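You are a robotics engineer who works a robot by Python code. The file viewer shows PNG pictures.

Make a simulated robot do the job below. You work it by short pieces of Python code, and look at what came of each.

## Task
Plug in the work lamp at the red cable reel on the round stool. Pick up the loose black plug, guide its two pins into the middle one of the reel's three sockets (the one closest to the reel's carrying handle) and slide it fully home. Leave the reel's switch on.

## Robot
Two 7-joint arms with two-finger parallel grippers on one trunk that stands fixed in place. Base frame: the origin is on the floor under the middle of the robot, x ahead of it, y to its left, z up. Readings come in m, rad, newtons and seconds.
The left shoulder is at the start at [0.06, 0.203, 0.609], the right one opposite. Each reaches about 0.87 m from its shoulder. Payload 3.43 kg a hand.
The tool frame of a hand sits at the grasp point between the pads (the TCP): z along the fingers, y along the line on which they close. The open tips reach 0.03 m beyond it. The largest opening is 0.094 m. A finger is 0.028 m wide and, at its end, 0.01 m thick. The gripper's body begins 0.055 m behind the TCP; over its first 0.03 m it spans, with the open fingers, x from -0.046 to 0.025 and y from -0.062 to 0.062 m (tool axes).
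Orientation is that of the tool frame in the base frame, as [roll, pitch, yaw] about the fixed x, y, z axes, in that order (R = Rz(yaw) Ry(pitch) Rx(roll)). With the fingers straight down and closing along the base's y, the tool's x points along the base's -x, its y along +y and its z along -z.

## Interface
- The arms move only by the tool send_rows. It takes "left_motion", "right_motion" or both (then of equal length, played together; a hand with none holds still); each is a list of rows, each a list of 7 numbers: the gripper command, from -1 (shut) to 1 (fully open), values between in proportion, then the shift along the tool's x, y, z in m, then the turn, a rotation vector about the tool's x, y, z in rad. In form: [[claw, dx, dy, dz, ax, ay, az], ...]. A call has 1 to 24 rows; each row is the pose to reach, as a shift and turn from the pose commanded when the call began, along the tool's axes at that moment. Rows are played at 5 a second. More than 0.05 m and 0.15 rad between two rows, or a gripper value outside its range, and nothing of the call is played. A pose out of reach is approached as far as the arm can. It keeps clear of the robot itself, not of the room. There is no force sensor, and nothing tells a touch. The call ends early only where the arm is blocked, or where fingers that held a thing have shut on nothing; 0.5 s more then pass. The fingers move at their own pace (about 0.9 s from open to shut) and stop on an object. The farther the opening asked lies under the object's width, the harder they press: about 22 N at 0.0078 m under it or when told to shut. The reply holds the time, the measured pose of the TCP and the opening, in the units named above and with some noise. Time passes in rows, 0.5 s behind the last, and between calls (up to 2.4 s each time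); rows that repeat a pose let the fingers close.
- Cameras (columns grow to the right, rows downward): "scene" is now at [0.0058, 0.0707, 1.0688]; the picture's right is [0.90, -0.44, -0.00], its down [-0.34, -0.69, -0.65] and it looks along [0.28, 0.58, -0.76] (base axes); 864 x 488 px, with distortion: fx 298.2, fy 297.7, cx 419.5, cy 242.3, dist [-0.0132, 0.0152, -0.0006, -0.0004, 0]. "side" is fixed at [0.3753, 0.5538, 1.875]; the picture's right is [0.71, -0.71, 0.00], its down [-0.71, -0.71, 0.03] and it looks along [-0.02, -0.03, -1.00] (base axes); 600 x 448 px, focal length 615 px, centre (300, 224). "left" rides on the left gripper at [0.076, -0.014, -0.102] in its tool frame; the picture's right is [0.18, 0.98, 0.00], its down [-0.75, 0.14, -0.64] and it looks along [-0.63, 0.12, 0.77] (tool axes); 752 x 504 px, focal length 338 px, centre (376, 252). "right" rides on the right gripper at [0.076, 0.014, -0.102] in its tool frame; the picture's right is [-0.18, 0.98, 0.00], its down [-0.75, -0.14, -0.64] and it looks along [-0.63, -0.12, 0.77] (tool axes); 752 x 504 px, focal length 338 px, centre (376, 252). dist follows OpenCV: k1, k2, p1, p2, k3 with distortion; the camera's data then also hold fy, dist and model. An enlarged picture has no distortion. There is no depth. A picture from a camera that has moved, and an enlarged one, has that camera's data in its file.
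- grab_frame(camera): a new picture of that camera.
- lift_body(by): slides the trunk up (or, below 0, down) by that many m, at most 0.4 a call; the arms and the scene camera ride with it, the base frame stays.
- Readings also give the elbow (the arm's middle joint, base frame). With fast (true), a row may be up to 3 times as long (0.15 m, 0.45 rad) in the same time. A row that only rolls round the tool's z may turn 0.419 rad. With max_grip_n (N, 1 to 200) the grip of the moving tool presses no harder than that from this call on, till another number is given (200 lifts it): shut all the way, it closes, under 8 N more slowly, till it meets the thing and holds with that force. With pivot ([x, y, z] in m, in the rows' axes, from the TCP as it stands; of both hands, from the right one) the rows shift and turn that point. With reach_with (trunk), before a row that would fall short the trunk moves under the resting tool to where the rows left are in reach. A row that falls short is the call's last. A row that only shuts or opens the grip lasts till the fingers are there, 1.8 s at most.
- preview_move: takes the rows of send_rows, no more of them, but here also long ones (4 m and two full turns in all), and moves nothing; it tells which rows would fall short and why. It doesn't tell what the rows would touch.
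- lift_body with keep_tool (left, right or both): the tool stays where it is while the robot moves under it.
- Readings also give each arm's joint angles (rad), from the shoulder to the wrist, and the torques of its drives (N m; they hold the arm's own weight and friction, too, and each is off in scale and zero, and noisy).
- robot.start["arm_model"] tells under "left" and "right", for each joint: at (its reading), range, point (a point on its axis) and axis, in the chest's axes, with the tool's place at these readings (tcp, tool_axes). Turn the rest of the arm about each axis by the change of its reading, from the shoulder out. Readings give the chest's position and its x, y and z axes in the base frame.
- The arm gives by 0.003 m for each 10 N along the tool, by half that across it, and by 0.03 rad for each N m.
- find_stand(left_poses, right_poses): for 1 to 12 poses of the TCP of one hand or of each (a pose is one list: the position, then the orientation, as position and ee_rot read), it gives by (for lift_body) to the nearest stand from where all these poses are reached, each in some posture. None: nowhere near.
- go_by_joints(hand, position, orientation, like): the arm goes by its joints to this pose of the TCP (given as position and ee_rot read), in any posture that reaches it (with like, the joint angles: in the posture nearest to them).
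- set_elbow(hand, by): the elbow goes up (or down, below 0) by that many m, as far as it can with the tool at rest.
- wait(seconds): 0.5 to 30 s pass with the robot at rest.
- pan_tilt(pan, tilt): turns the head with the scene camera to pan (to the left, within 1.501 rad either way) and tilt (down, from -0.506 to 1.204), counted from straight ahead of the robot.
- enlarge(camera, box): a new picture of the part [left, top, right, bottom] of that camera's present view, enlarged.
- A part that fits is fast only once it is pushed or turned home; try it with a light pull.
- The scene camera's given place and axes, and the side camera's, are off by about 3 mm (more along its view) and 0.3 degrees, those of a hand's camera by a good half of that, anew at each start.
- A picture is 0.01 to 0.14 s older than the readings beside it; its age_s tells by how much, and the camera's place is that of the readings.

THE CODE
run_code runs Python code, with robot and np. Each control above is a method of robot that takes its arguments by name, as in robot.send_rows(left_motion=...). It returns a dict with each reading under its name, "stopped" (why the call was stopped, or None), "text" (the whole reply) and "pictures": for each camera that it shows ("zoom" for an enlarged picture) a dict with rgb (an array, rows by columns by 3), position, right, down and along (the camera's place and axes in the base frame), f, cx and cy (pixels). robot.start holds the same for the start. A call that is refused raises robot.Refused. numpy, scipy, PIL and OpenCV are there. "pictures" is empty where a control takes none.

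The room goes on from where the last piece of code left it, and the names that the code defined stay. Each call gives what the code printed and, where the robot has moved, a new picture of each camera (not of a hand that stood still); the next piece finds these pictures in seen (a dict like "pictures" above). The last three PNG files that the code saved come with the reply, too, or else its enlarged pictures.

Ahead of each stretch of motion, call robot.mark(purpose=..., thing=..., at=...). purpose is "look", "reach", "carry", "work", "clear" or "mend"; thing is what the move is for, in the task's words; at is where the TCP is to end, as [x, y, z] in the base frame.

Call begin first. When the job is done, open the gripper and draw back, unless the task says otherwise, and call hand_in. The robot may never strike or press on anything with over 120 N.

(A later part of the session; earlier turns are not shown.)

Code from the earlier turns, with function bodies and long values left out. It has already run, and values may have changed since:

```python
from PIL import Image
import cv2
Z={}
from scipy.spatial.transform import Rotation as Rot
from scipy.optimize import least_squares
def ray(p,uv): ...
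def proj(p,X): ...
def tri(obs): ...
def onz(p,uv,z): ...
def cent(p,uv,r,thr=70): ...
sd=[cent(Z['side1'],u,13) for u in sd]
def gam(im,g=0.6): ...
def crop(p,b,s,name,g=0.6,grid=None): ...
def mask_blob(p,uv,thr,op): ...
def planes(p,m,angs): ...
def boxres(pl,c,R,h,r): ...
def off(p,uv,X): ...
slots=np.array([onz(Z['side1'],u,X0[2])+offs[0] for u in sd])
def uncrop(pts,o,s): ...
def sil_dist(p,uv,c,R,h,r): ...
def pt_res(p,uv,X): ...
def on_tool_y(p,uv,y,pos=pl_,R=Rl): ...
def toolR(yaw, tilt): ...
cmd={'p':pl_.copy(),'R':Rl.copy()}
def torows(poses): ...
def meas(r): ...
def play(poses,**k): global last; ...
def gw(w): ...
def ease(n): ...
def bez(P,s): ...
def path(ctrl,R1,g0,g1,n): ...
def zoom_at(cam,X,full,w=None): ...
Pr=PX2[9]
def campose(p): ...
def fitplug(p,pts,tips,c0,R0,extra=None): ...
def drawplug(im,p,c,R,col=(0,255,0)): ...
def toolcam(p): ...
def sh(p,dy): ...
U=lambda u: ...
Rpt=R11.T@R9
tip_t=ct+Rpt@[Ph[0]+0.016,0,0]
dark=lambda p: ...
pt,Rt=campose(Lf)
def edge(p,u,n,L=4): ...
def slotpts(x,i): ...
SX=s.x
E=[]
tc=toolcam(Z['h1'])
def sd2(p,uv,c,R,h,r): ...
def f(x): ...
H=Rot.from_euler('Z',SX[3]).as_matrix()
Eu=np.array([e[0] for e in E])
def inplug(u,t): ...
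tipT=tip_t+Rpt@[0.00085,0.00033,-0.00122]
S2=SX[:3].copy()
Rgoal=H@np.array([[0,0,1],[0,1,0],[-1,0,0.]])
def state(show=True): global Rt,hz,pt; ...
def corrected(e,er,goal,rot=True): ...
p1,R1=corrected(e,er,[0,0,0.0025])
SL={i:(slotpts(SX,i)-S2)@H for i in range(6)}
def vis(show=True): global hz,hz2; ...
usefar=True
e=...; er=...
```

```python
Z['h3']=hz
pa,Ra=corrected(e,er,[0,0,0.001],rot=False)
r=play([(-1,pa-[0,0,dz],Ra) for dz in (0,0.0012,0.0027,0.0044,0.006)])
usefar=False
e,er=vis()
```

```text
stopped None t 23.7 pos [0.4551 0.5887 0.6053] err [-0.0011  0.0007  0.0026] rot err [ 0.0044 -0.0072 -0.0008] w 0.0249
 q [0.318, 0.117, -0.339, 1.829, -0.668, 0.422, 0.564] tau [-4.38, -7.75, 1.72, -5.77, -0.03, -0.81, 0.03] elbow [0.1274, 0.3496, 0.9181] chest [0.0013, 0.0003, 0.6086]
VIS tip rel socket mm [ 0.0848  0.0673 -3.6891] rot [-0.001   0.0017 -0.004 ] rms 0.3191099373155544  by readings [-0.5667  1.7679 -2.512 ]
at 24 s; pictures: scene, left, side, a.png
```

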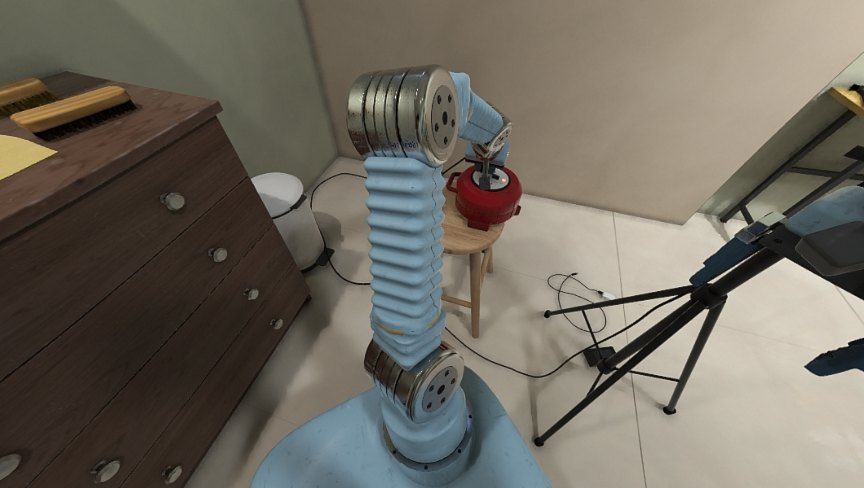

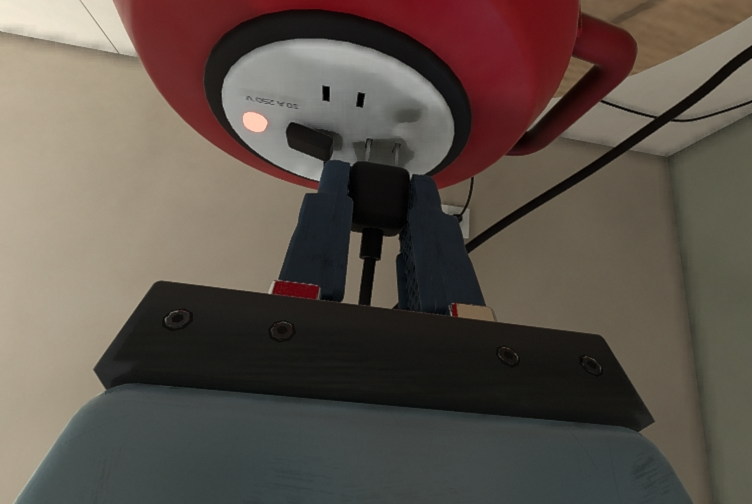

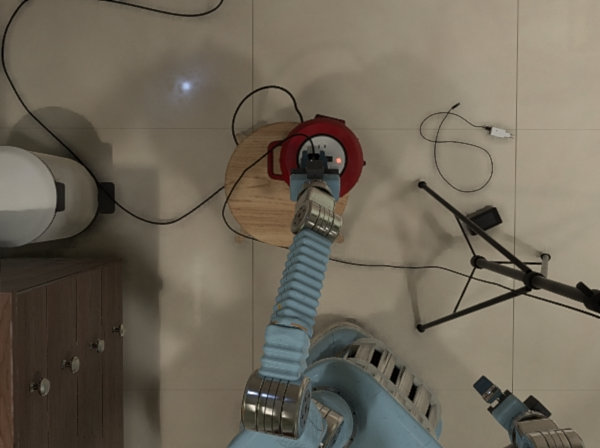

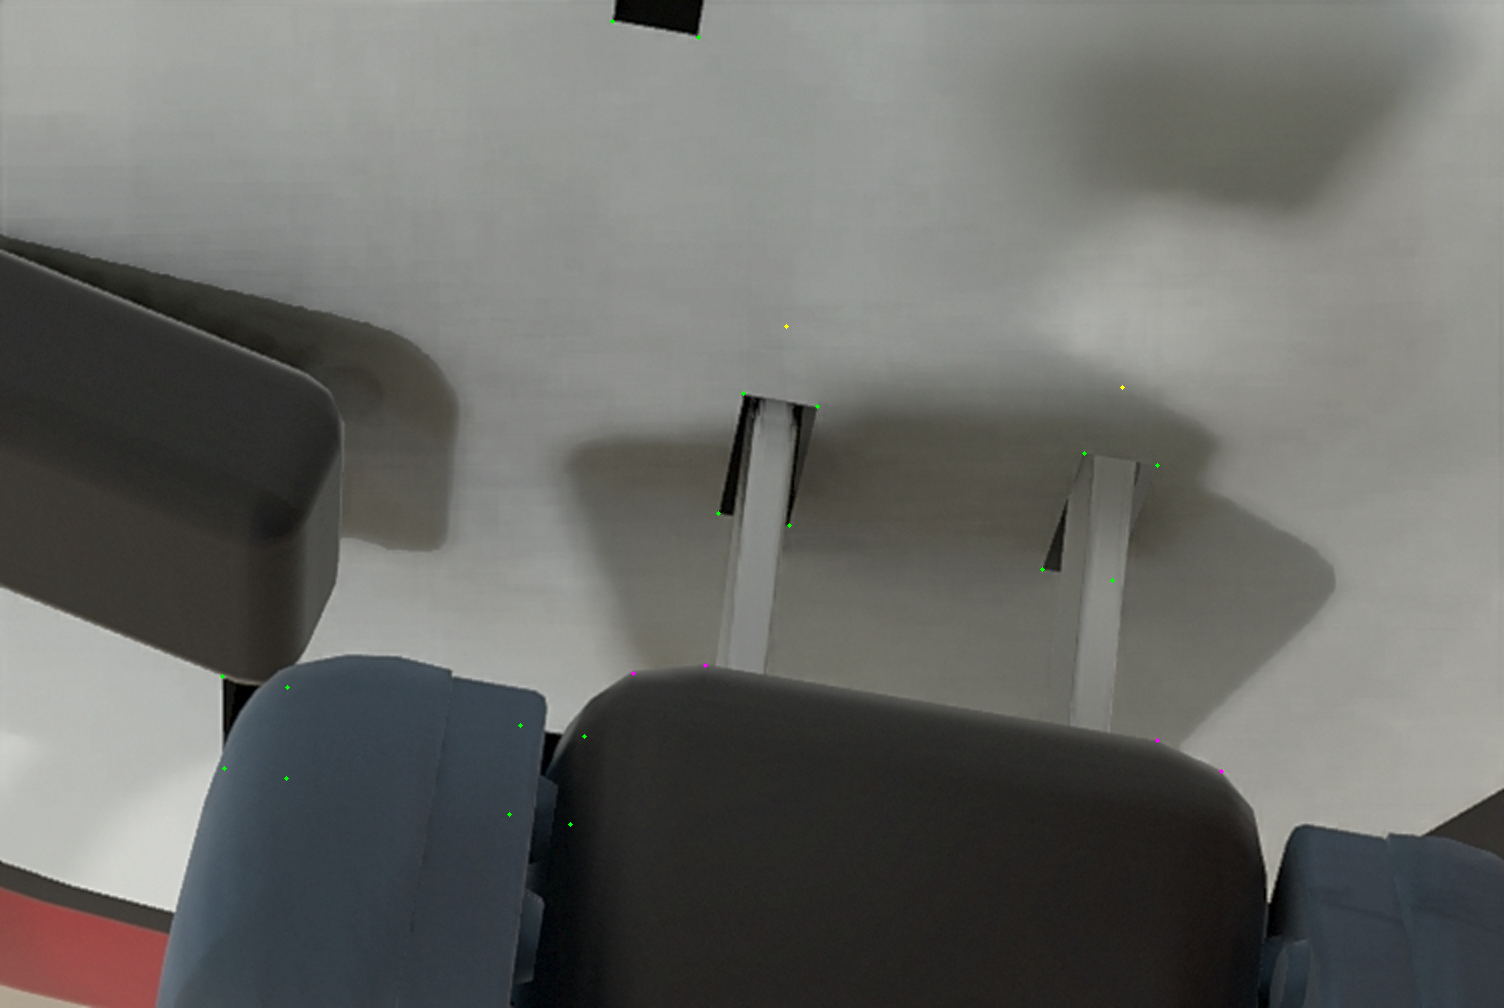

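```python
def sockcam(p):
    q=dict(p);q['position']=H.T@(p['position']-S2)
    for k in('right','down','along'): q[k]=H.T@p[k]
    return q
q2=sockcam(Z['h2'])
qs=dict(Z['side1']);qs['position']=qs['position']+off(Z['side1'],(sd[2]+sd[3])/2,S2);qs=sockcam(qs)
o2=U([(95,432),(118,431),(250,485),(430,560),(457,578),(466,605),(462,715),(245,752),(95,686),(72,670),(62,645),(48,520),(53,495),(80,445)])
def f(x):
    R=Rot.from_euler('X',x[3]).as_matrix()
    pl=planes(qs,mask_blob(Z['side1'],(340,219),80,0),[0,90,180,270])
    return np.r_[[sil_dist(q2,u,x[:3],R,x[4:7],x[7]) for u in o2],boxres(pl,x[:3],R,x[4:7],x[7]),x[0]]*1000
s=least_squares(f,[0,.0315,.004,-0.2,.0065,.01,.003,.0015],x_scale=[.001]*3+[.05]+[.001]*4);print(s.x*1000,np.std(s.fun))
R=Rot.from_euler('X',s.x[3]).as_matrix();print('sharp top corner',(s.x[:3]+R@[0,-s.x[5],s.x[6]])*1000,'bottom corner',(s.x[:3]+R@[0,-s.x[5],-s.x[6]])*1000)
for z in(0.025,0.028,0.03):
    print(z,[Rpt.T@(np.array([x,-0.0228,z])-tipT)*1000 for x in(0.016,0.010,-0.012)])
```

```text
[  -0.7028   31.71      4.2633 -234.7398    7.325    10.169     3.1177    2.0498] 0.27185808231509156
sharp top corner [-0.7028 22.545   9.6608] bottom corner [-0.7028 21.0947  3.5963]
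0.025 [array([-20.9621,  22.9534,  11.7711]), array([-24.4599,  22.9849,   6.8962]), array([-37.285 ,  23.1004, -10.9785])]
0.028 [array([-18.5247,  22.9509,  10.0222]), array([-22.0224,  22.9824,   5.1473]), array([-34.8475,  23.0978, -12.7274])]
0.03 [array([-16.8997,  22.9492,   8.8562]), array([-20.3974,  22.9807,   3.9813]), array([-33.2225,  23.0961, -13.8933])]
at 24 s; pictures: none, as the robot has not moved
```

```python
p0=cmd['p'].copy()
robot.mark(purpose='work',thing='slide the plug into the middle socket',at=list(map(float,p0-[0,0,0.0075])))
r=play(path([p0-[0,0,0.0075]],cmd['R'],-1,-1,5))
e,er=vis()
```

```text
stopped None t 24.9 pos [0.456  0.5882 0.5986] err [-0.0002  0.0002  0.0034] rot err [ 0.0037 -0.0121  0.0003] w 0.0249
 q [0.319, 0.124, -0.344, 1.838, -0.675, 0.401, 0.576] tau [-3.84, -6.02, 1.82, -3.46, 0.2, -0.16, -0.07] elbow [0.1274, 0.3503, 0.9108] chest [0.0016, 0.0019, 0.6086]
VIS tip rel socket mm [-0.231   0.0662 -8.6454] rot [ 0.0018  0.0071 -0.0041] rms 0.6006746488273317  by readings [-1.7937 -0.373  -7.4794]
at 25 s; pictures: scene, left, side, a.png
```

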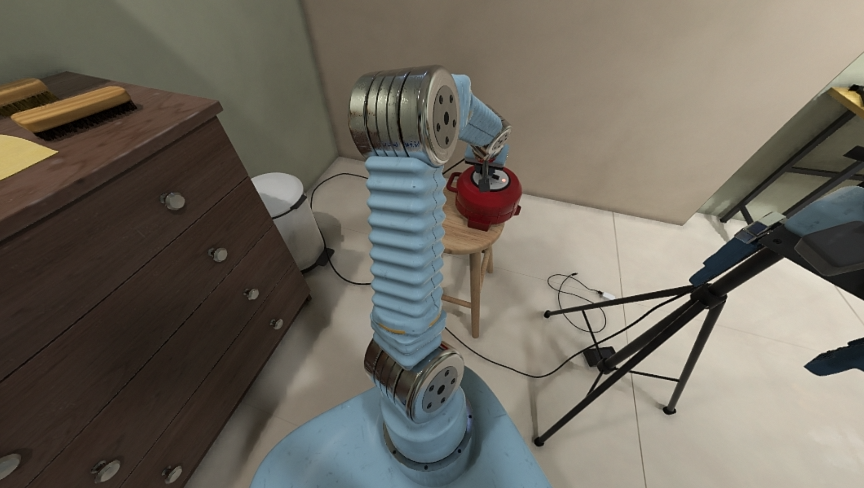

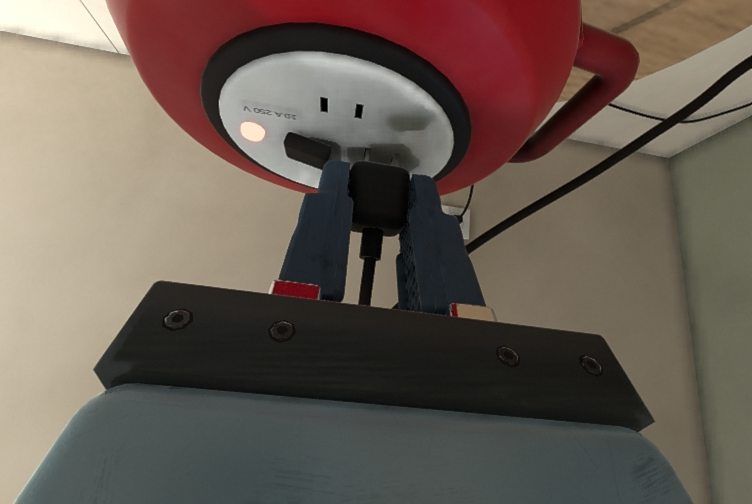

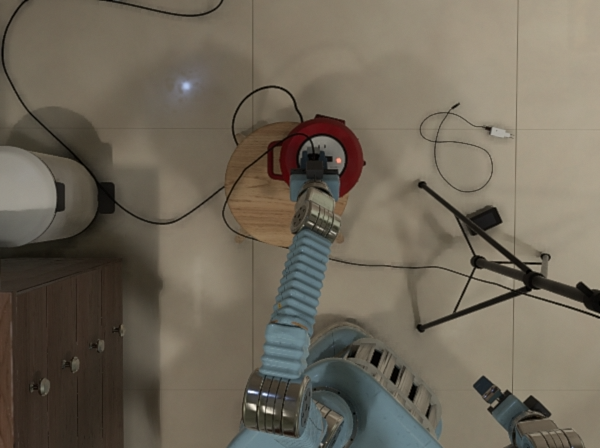

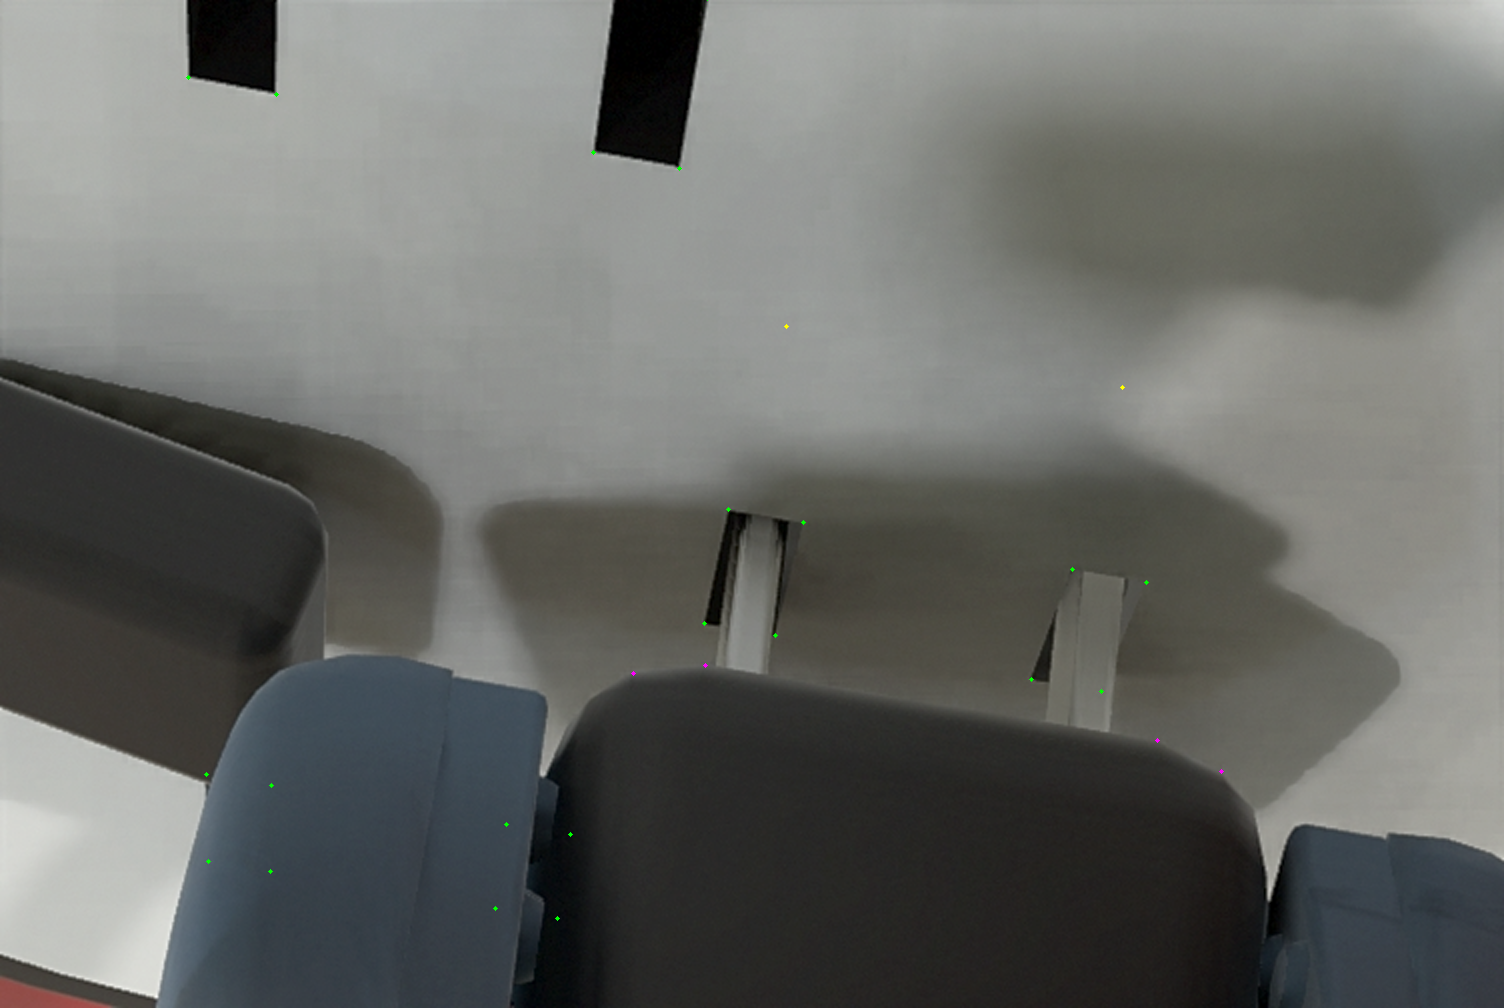

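```python
p0=cmd['p'].copy()
robot.mark(purpose='work',thing='shift the grip up the plug, clear of the switch',at=list(map(float,p0+[0,0,0.009])))
r=play(path([p0+[0,0,0.0035]],cmd['R'],-1,-1,2))
e,er=vis()
```

```text
stopped None t 25.6 pos [0.4561 0.5883 0.5986] err [-0.0001  0.0003 -0.0001] rot err [ 0.0022 -0.0107 -0.0017] w 0.0249
 q [0.321, 0.124, -0.342, 1.836, -0.668, 0.405, 0.565] tau [-4.92, -8.61, 2.57, -6.22, 0.07, -0.6, -0.07] elbow [0.1274, 0.3503, 0.9108] chest [0.0018, 0.0022, 0.6084]
VIS tip rel socket mm [-0.1682  0.0611 -8.8644] rot [ 0.0031  0.0046 -0.0052] rms 0.24050657019141486  by readings [-1.9005  0.0591 -7.5871]
at 26 s; pictures: scene, side, a.png
```

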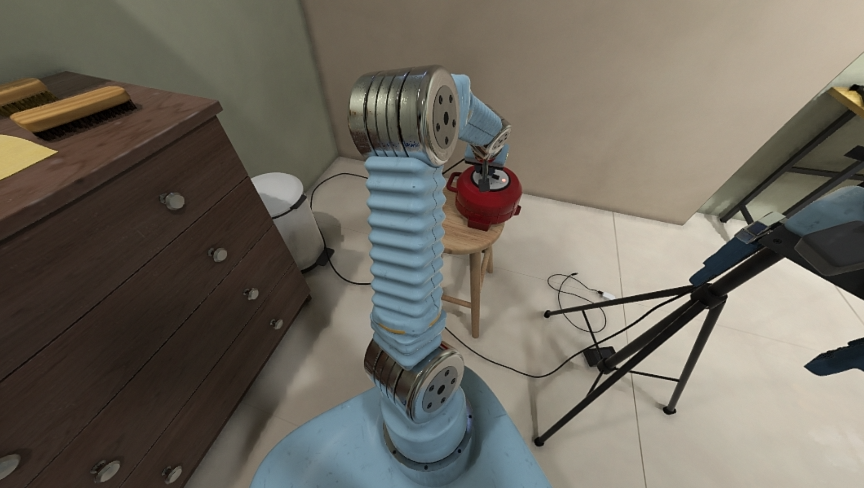

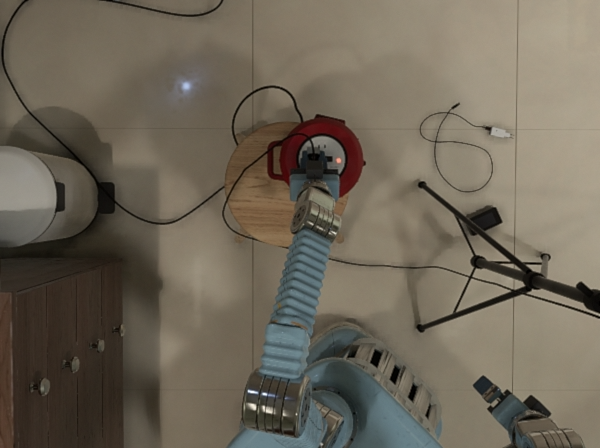

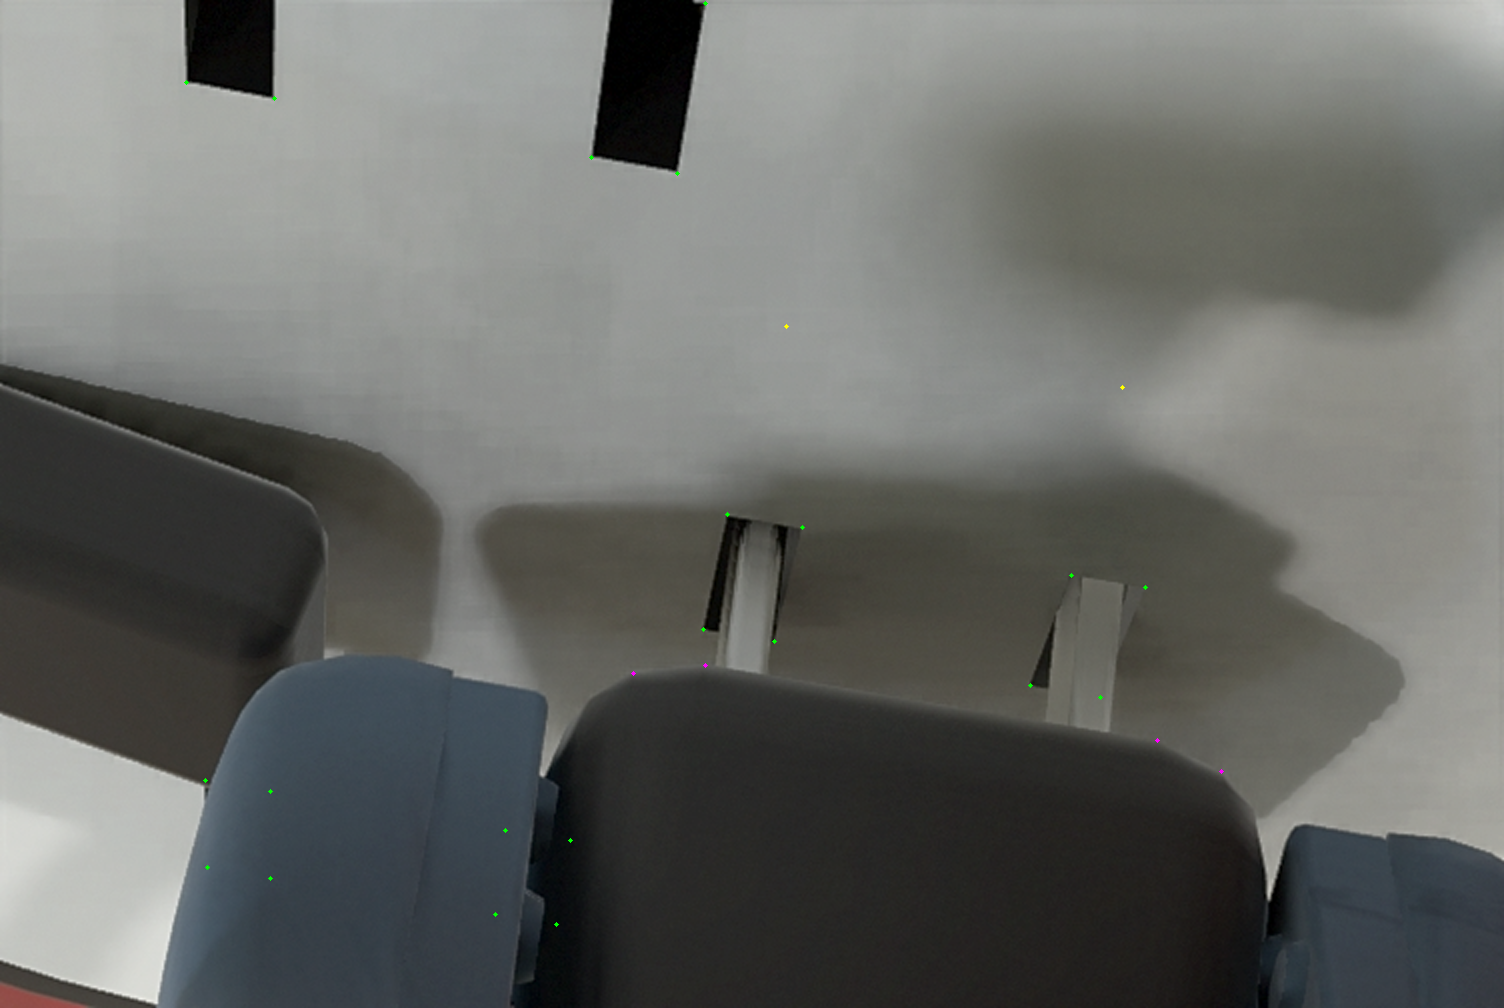

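```python
p0=cmd['p'].copy();R0=cmd['R'];e_before=e.copy();Z['h4']=hz
g=gw(0.031)
r=play([(g,p0,R0),(g,p0+[0,0,0.002],R0),(g,p0+[0,0,0.0045],R0),(g,p0+[0,0,0.006],R0)])
e,er=vis()
r=play([(-1,cmd['p'],R0)])
e,er=vis();Z['h5']=hz
```

```text
stopped None t 27.0 pos [0.4565 0.5879 0.6049] err [ 0.0003 -0.0001  0.0002] rot err [ 0.0037  0.0005 -0.0013] w 0.031
 q [0.316, 0.119, -0.337, 1.824, -0.667, 0.433, 0.559] tau [-4.29, -9.32, 1.77, -7.4, -0.12, -0.84, 0.05] elbow [0.1294, 0.3519, 0.9121] chest [0.0019, 0.0022, 0.6085]
VIS tip rel socket mm [-0.1076 -0.1722 -3.5054] rot [-0.0065 -0.002  -0.0087] rms 0.8102894880868097  by readings [-0.1729  2.1238 -1.8691]
stopped None t 27.5 pos [0.4563 0.5879 0.605 ] err [ 0.0001 -0.0001  0.0003] rot err [ 0.0025 -0.0006 -0.0005] w 0.025
 q [0.318, 0.119, -0.337, 1.824, -0.661, 0.431, 0.555] tau [-2.5, -9.97, 0.89, -6.48, -0.11, -0.49, -0.04] elbow [0.126, 0.3524, 0.9145] chest [0.002, 0.0022, 0.6085]
VIS tip rel socket mm [ 0.0087 -0.1299 -3.2574] rot [-0.005  -0.0023 -0.0091] rms 0.8529994489867291  by readings [-0.0189  2.0078 -1.8148]
at 28 s; pictures: scene, left, side, a.png
```

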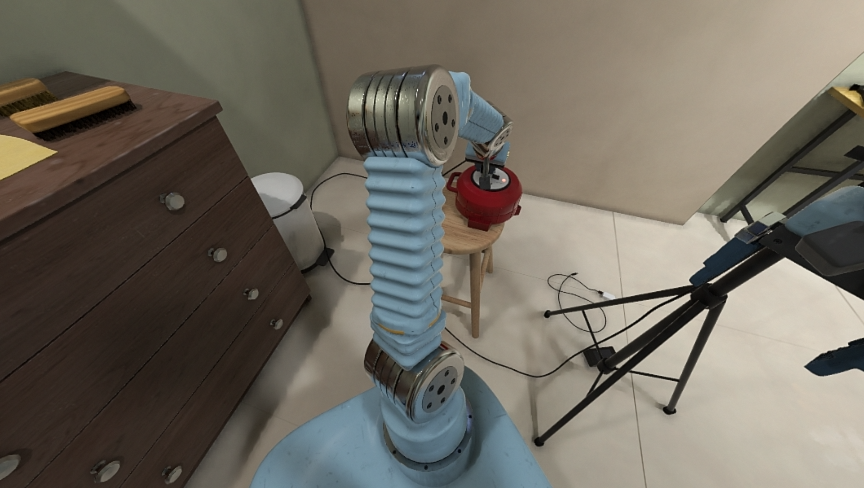

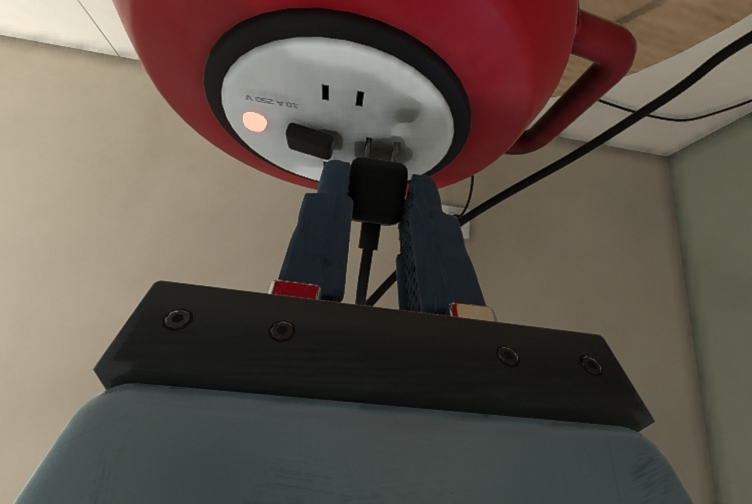

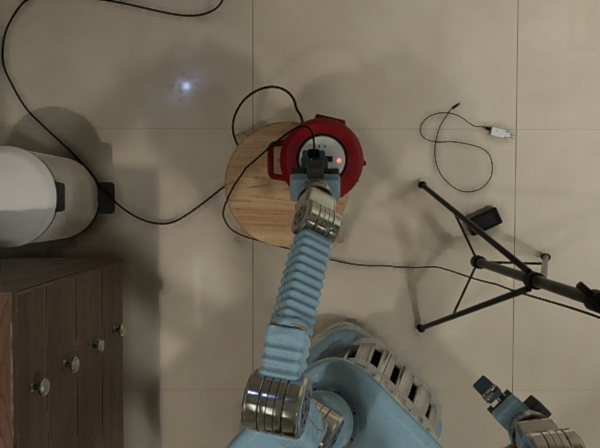

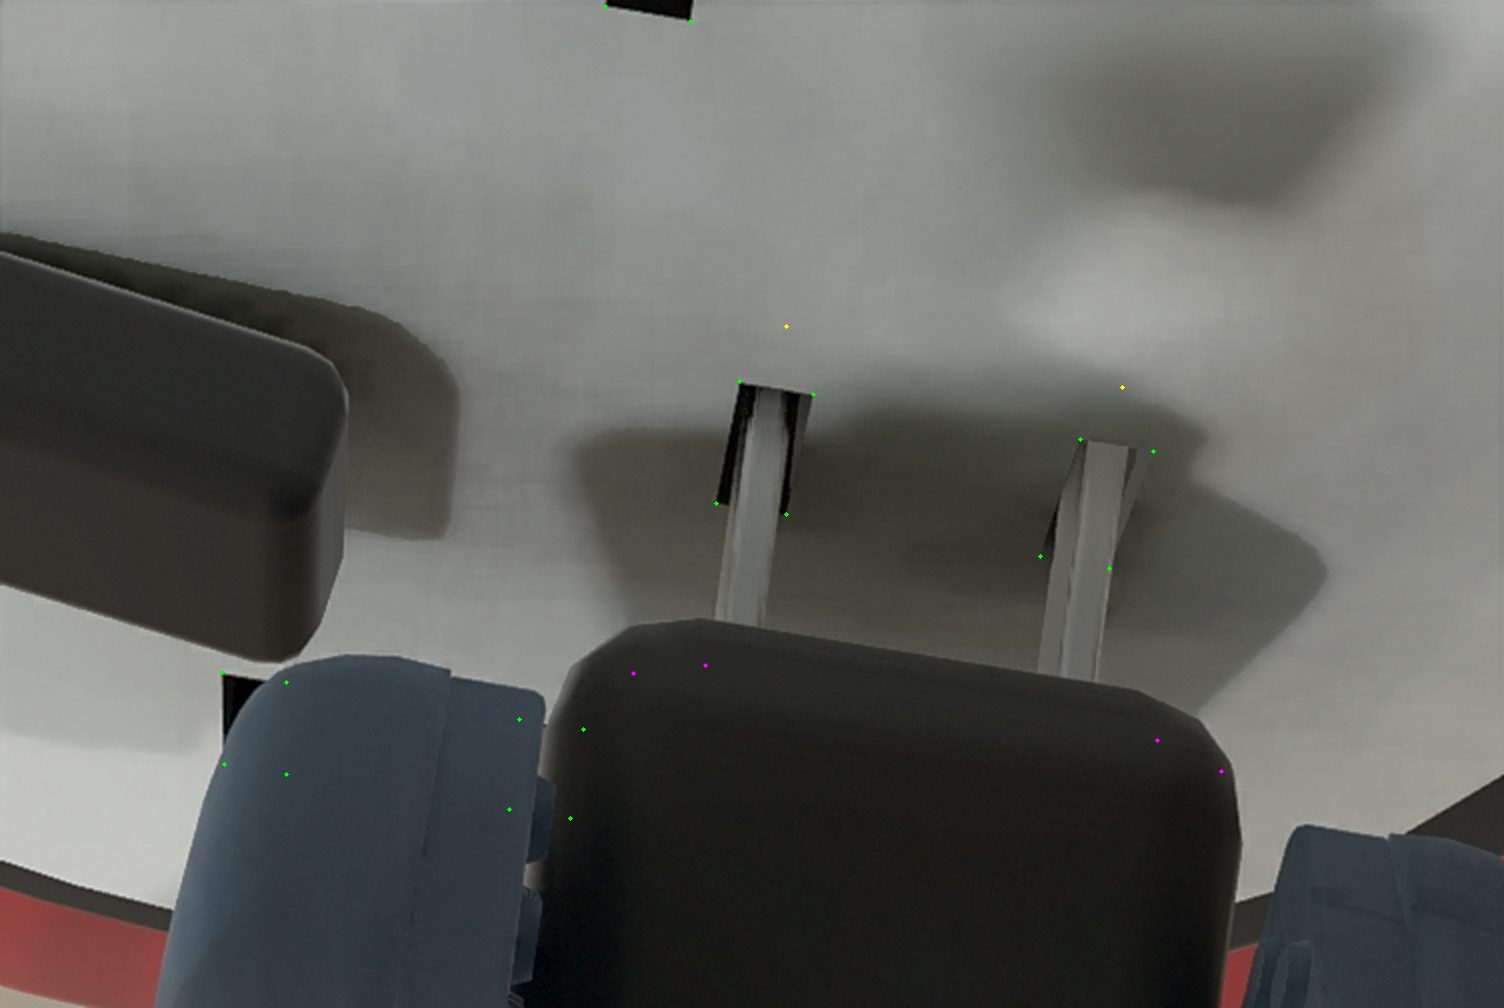

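```python
Z['h6']=robot.enlarge(camera='left',box=[280,125,490,266])['pictures']['zoom']
Z['h7']=robot.enlarge(camera='left',box=[235,90,360,174])['pictures']['zoom']
Z['side7']=robot.enlarge(camera='side',box=[265,115,365,190])['pictures']['zoom']
crop(Z['h6'],(150,40,560,504),2.5,'a.png',0.45);crop(Z['h7'],(0,0,752,504),1.5,'b.png');crop(Z['side7'],(150,120,500,330),4,'c.png')
```

```text
at 28 s; pictures: a.png, b.png, c.png
```

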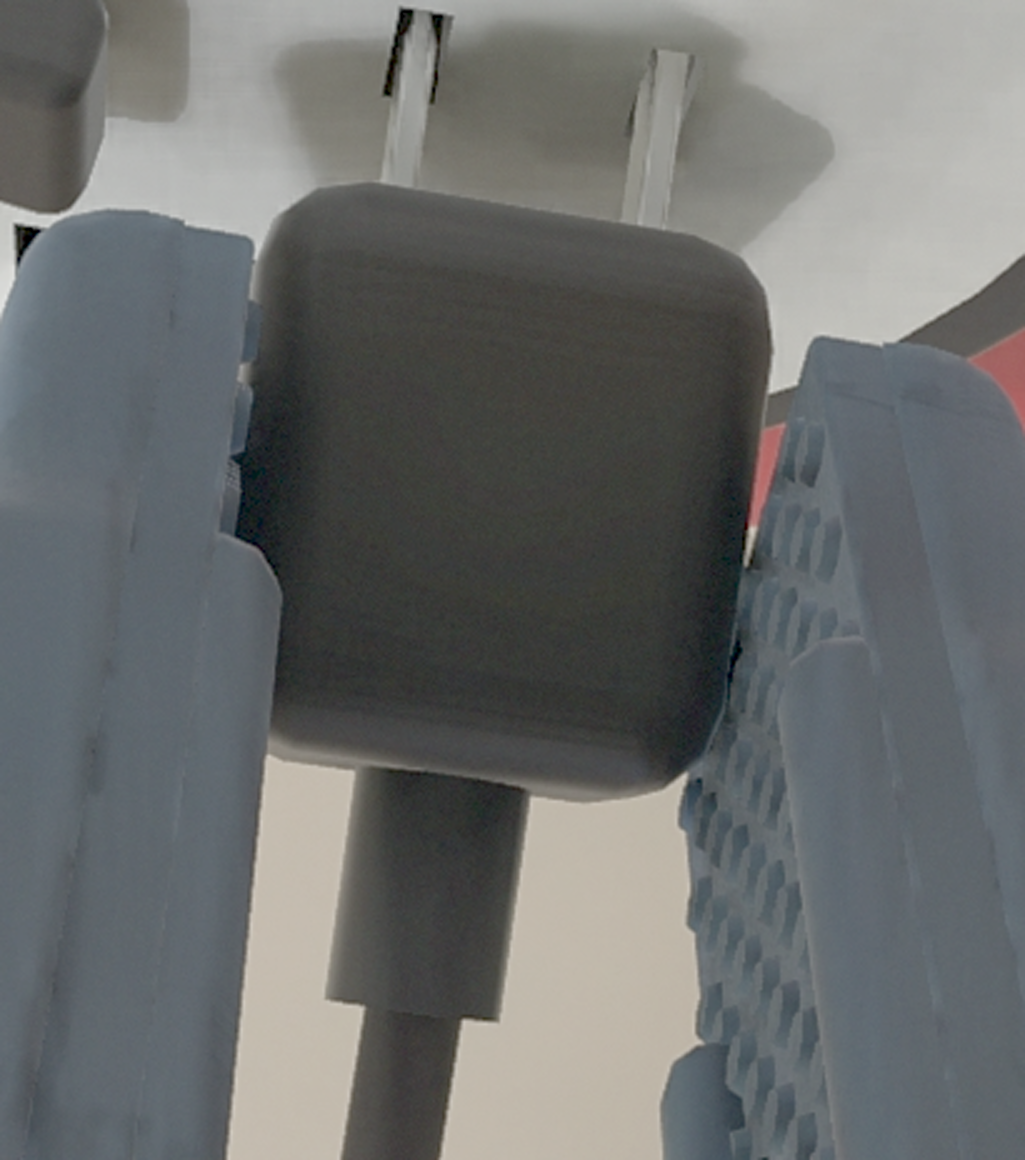

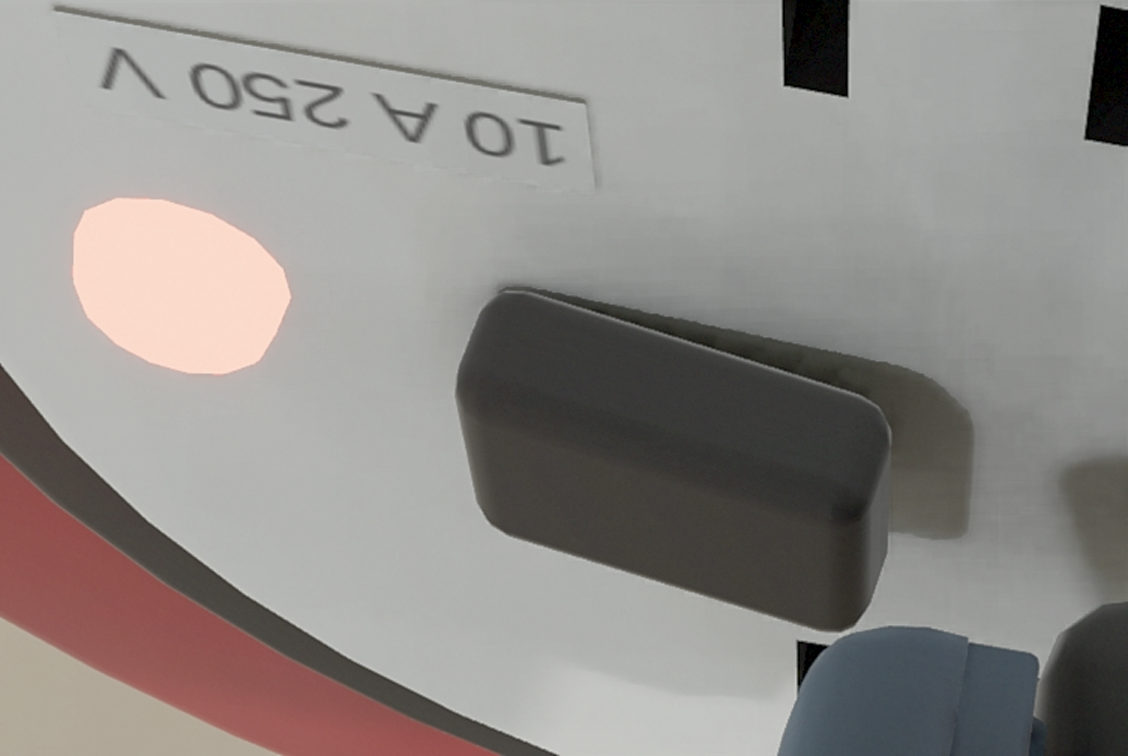

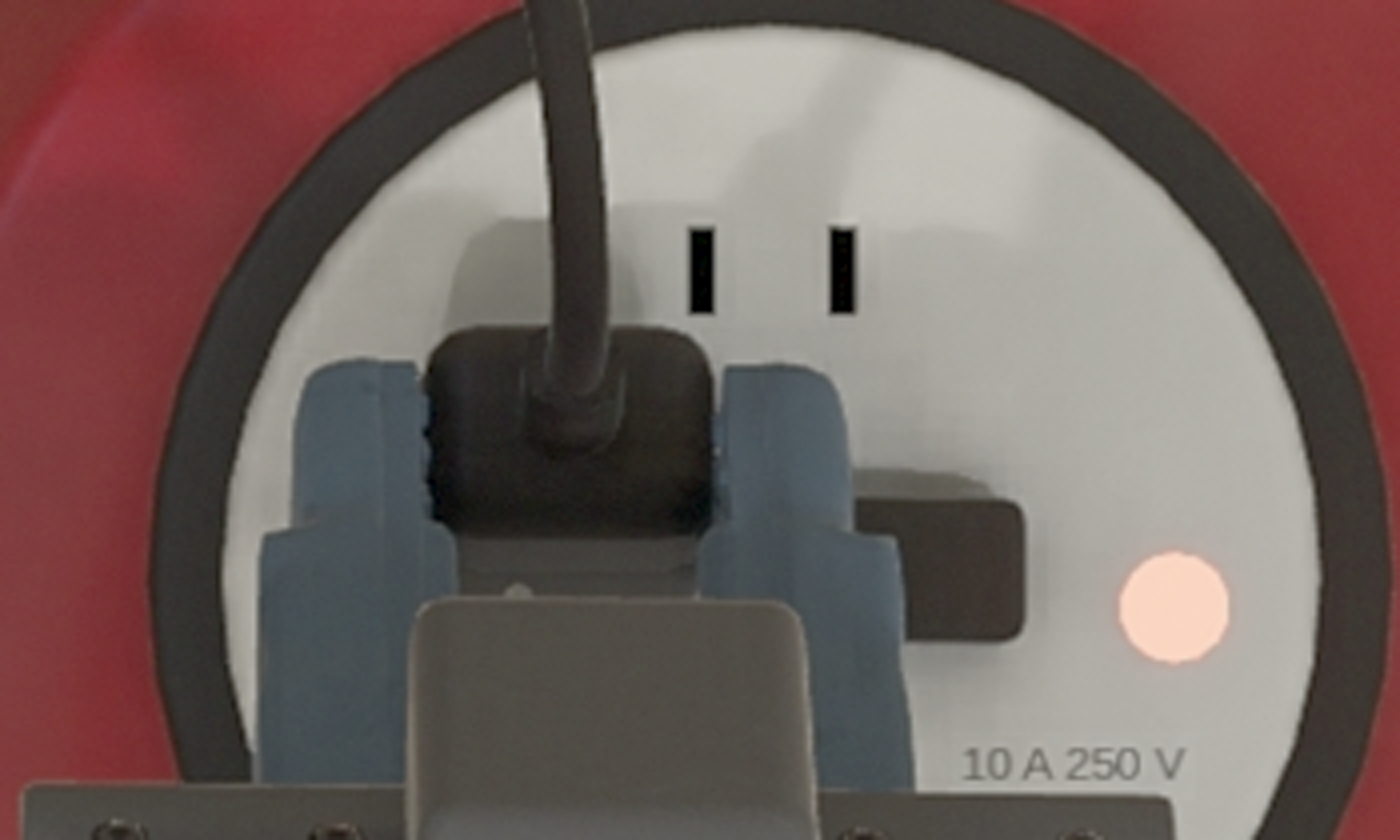

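```python
# socket frame in tool frame from the last visual fit
def sockpose(e,er):
    R=Rpt@(H.T@Rgoal).T@Rot.from_rotvec(er).as_matrix().T
    return tipT-R@e,R
def scam(p,e,er):
    c,R=sockpose(e,er);q=toolcam(p);q['position']=R.T@(q['position']-c)
    for k in('right','down','along'): q[k]=R.T@q[k]
    return q
Ph2=np.array([0.014,0.013,0.010]);Rup=H.T@Rgoal
def fit2(q,pts,rel,pins=()):
    def f(x):
        R=Rot.from_rotvec(x[3:]).as_matrix()@Rup;c=x[:3]
        res=[sil_dist(q,u,c,R,Ph2,Pr) for u in pts]+list(pt_res(q,rel,c+R@[-0.0261,0,0]))
        mouth=c-R[:,0]*c[2]/R[2,0]
        return np.r_[res,0.3*mouth[0],0.5*mouth[1],0.01*x[5]]*1000
    s=least_squares(f,[0,0,0.02,0,0,0],x_scale=[.001]*3+[.05]*3)
    R=Rot.from_rotvec(s.x[3:]).as_matrix()@Rup;c=s.x[:3]
    print('rms',np.std(s.fun),'centre',c*1000,'tilt deg',np.degrees(s.x[3:]),'tip',(c+R[:,0]*.03)*1000,'mouth',(c-R[:,0]*c[2]/R[2,0])*1000)
    return c,R
q=scam(Z['h6'],e,er)
cP,RP=fit2(q,uncrop([(275,218),(318,188),(372,182),(540,208),(700,236),(745,258),(768,295),(774,350),(750,520),(727,705),(705,755),(660,792),(590,802),(540,797),(340,768),(280,759),(256,262)],(150,40),2.5),uncrop((412,1011),(150,40),2.5))
cS,RS=sockpose(e,er)
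for z in(0.026,0.03): print(z,[RS.T@(np.array([x,-0.0228,z])-cS)*1000 for x in(0.016,-0.012)],[RP.T@(RS.T@(np.array([x,0,z])-cS)-cP)*1000 for x in(0.016,-0.012)])
q=scam(Z['h7'],e,er)
o7=U([(502,292),(525,291),(700,345),(860,394),(882,410),(891,435),(887,550),(868,605),(850,629),(828,631),(660,581),(510,537),(488,520),(478,495),(456,392),(461,360),(481,312)])
s=least_squares(lambda x:np.array([sil_dist(q,u,np.array([-.0007,x[0],x[1]]),Rot.from_euler('X',x[2]).as_matrix(),[.0073,.01017,.0031],.002) for u in o7])*1000,[.0317,.0042,-.2],x_scale=[.001,.001,.05]);print(s.x,np.std(s.fun))
s=least_squares(lambda x:np.array([sil_dist(q2,u,np.array([-.0007,x[0],x[1]]),Rot.from_euler('X',x[2]).as_matrix(),[.0073,.01017,.0031],.002) for u in o2])*1000,[.0317,.0042,-.2],x_scale=[.001,.001,.05]);print(s.x,np.std(s.fun))
```

```text
rms 0.08249871190216079 centre [-7.2551  0.0817 20.4369] tilt deg [  0.0477 -17.9258   0.0467] tip [ 1.9784  0.11   -8.1068] mouth [-0.644  0.102  0.   ]
0.026 [array([11.3589, 22.8212, 16.8032]), array([-11.4254,  23.2562,  33.0724])] [array([ 8.9066, -0.0772, 16.3744]), array([-13.585 ,   0.3903,  -0.2961])]
0.03 [array([ 9.0345, 22.8226, 13.5479]), array([-13.7499,  23.2577,  29.8171])] [array([11.2885, -0.0759, 13.1609]), array([-11.2032,   0.3917,  -3.5097])]
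[ 0.0317  0.0041 -0.1441] 0.10874274393852384
[ 0.0318  0.0042 -0.2314] 0.12172583996190052
at 28 s; pictures: none, as the robot has not moved
```

```python
# present tool pose in the socket frame
def tool_in_sock(e,er):
    cS,RS=sockpose(e,er);return -RS.T@cS,RS.T
def to_cmd(pn,Rn,e,er):
    p,R=tool_in_sock(e,er);return cmd['p']+cmd['R']@(R.T@(pn-p)),cmd['R']@R.T@Rn
phi=np.radians(35);Rtp=np.array([[np.sin(phi),0,np.cos(phi)],[0,-1,0],[np.cos(phi),0,-np.sin(phi)]])
CC=np.array([0.0165,0,0.0305])
Rn=RP@Rtp.T;pn=cP+RP@[0.0015,0,0.003]-Rn@CC
p1,R1=to_cmd(pn,Rn,e,er);print(p1-cmd['p'],Rot.from_matrix(cmd['R'].T@R1).as_rotvec())
g=gw(0.032)
P5=[(g,cmd['p'].copy(),cmd['R'].copy())]+path([p1],R1,g,g,5)
print(robot.preview_move(left_motion=torows(P5))['text'])
robot.mark(purpose='mend',thing='leaning plug, grip it higher and clear of the switch',at=list(map(float,p1)))
r=play(P5)
Z['h8']=robot.enlarge(camera='left',box=[280,90,490,231])['pictures']['zoom']
r=play([(-1,p1,R1)])
Z['h9']=robot.enlarge(camera='left',box=[280,90,490,231])['pictures']['zoom']
crop(Z['h8'],(150,0,560,504),1.5,'c.png',0.45);crop(Z['h9'],(150,0,560,504),2.5,'b.png',0.45)
e,er=vis()
```

```text
[0.0166 0.0172 0.0064] [ 0.0024  0.3221 -0.0166]
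every row is in reach
stopped None t 29.5 pos [0.4728 0.6044 0.6128] err [-0.     -0.0008  0.0017] rot err [ 0.0006  0.0003 -0.0009] w 0.032
 q [0.447, 0.309, -0.244, 1.398, -0.271, 0.935, 0.201] tau [-6.02, -12.31, 0.9, -6.79, -0.07, -0.68, 0.04] elbow [0.182, 0.3779, 0.8828] chest [0.0021, 0.0023, 0.6085]
stopped None t 30.0 pos [0.4729 0.6042 0.6125] err [ 0.0001 -0.001   0.0014] rot err [-0.0008  0.0017 -0.0009] w 0.025
 q [0.447, 0.311, -0.244, 1.396, -0.271, 0.939, 0.201] tau [-5.56, -12.05, 1.45, -7.2, -0.01, -0.69, 0.01] elbow [0.182, 0.3779, 0.8828] chest [0.002, 0.0023, 0.6085]
VIS tip rel socket mm [-7.0823 -0.1344  1.9811] rot [ 0.0054 -0.3286  0.0066] rms 0.1676963053733635  by readings [-7.1205  0.1065  2.6275]
at 30 s; pictures: scene, left, side, c.png, b.png, a.png
```

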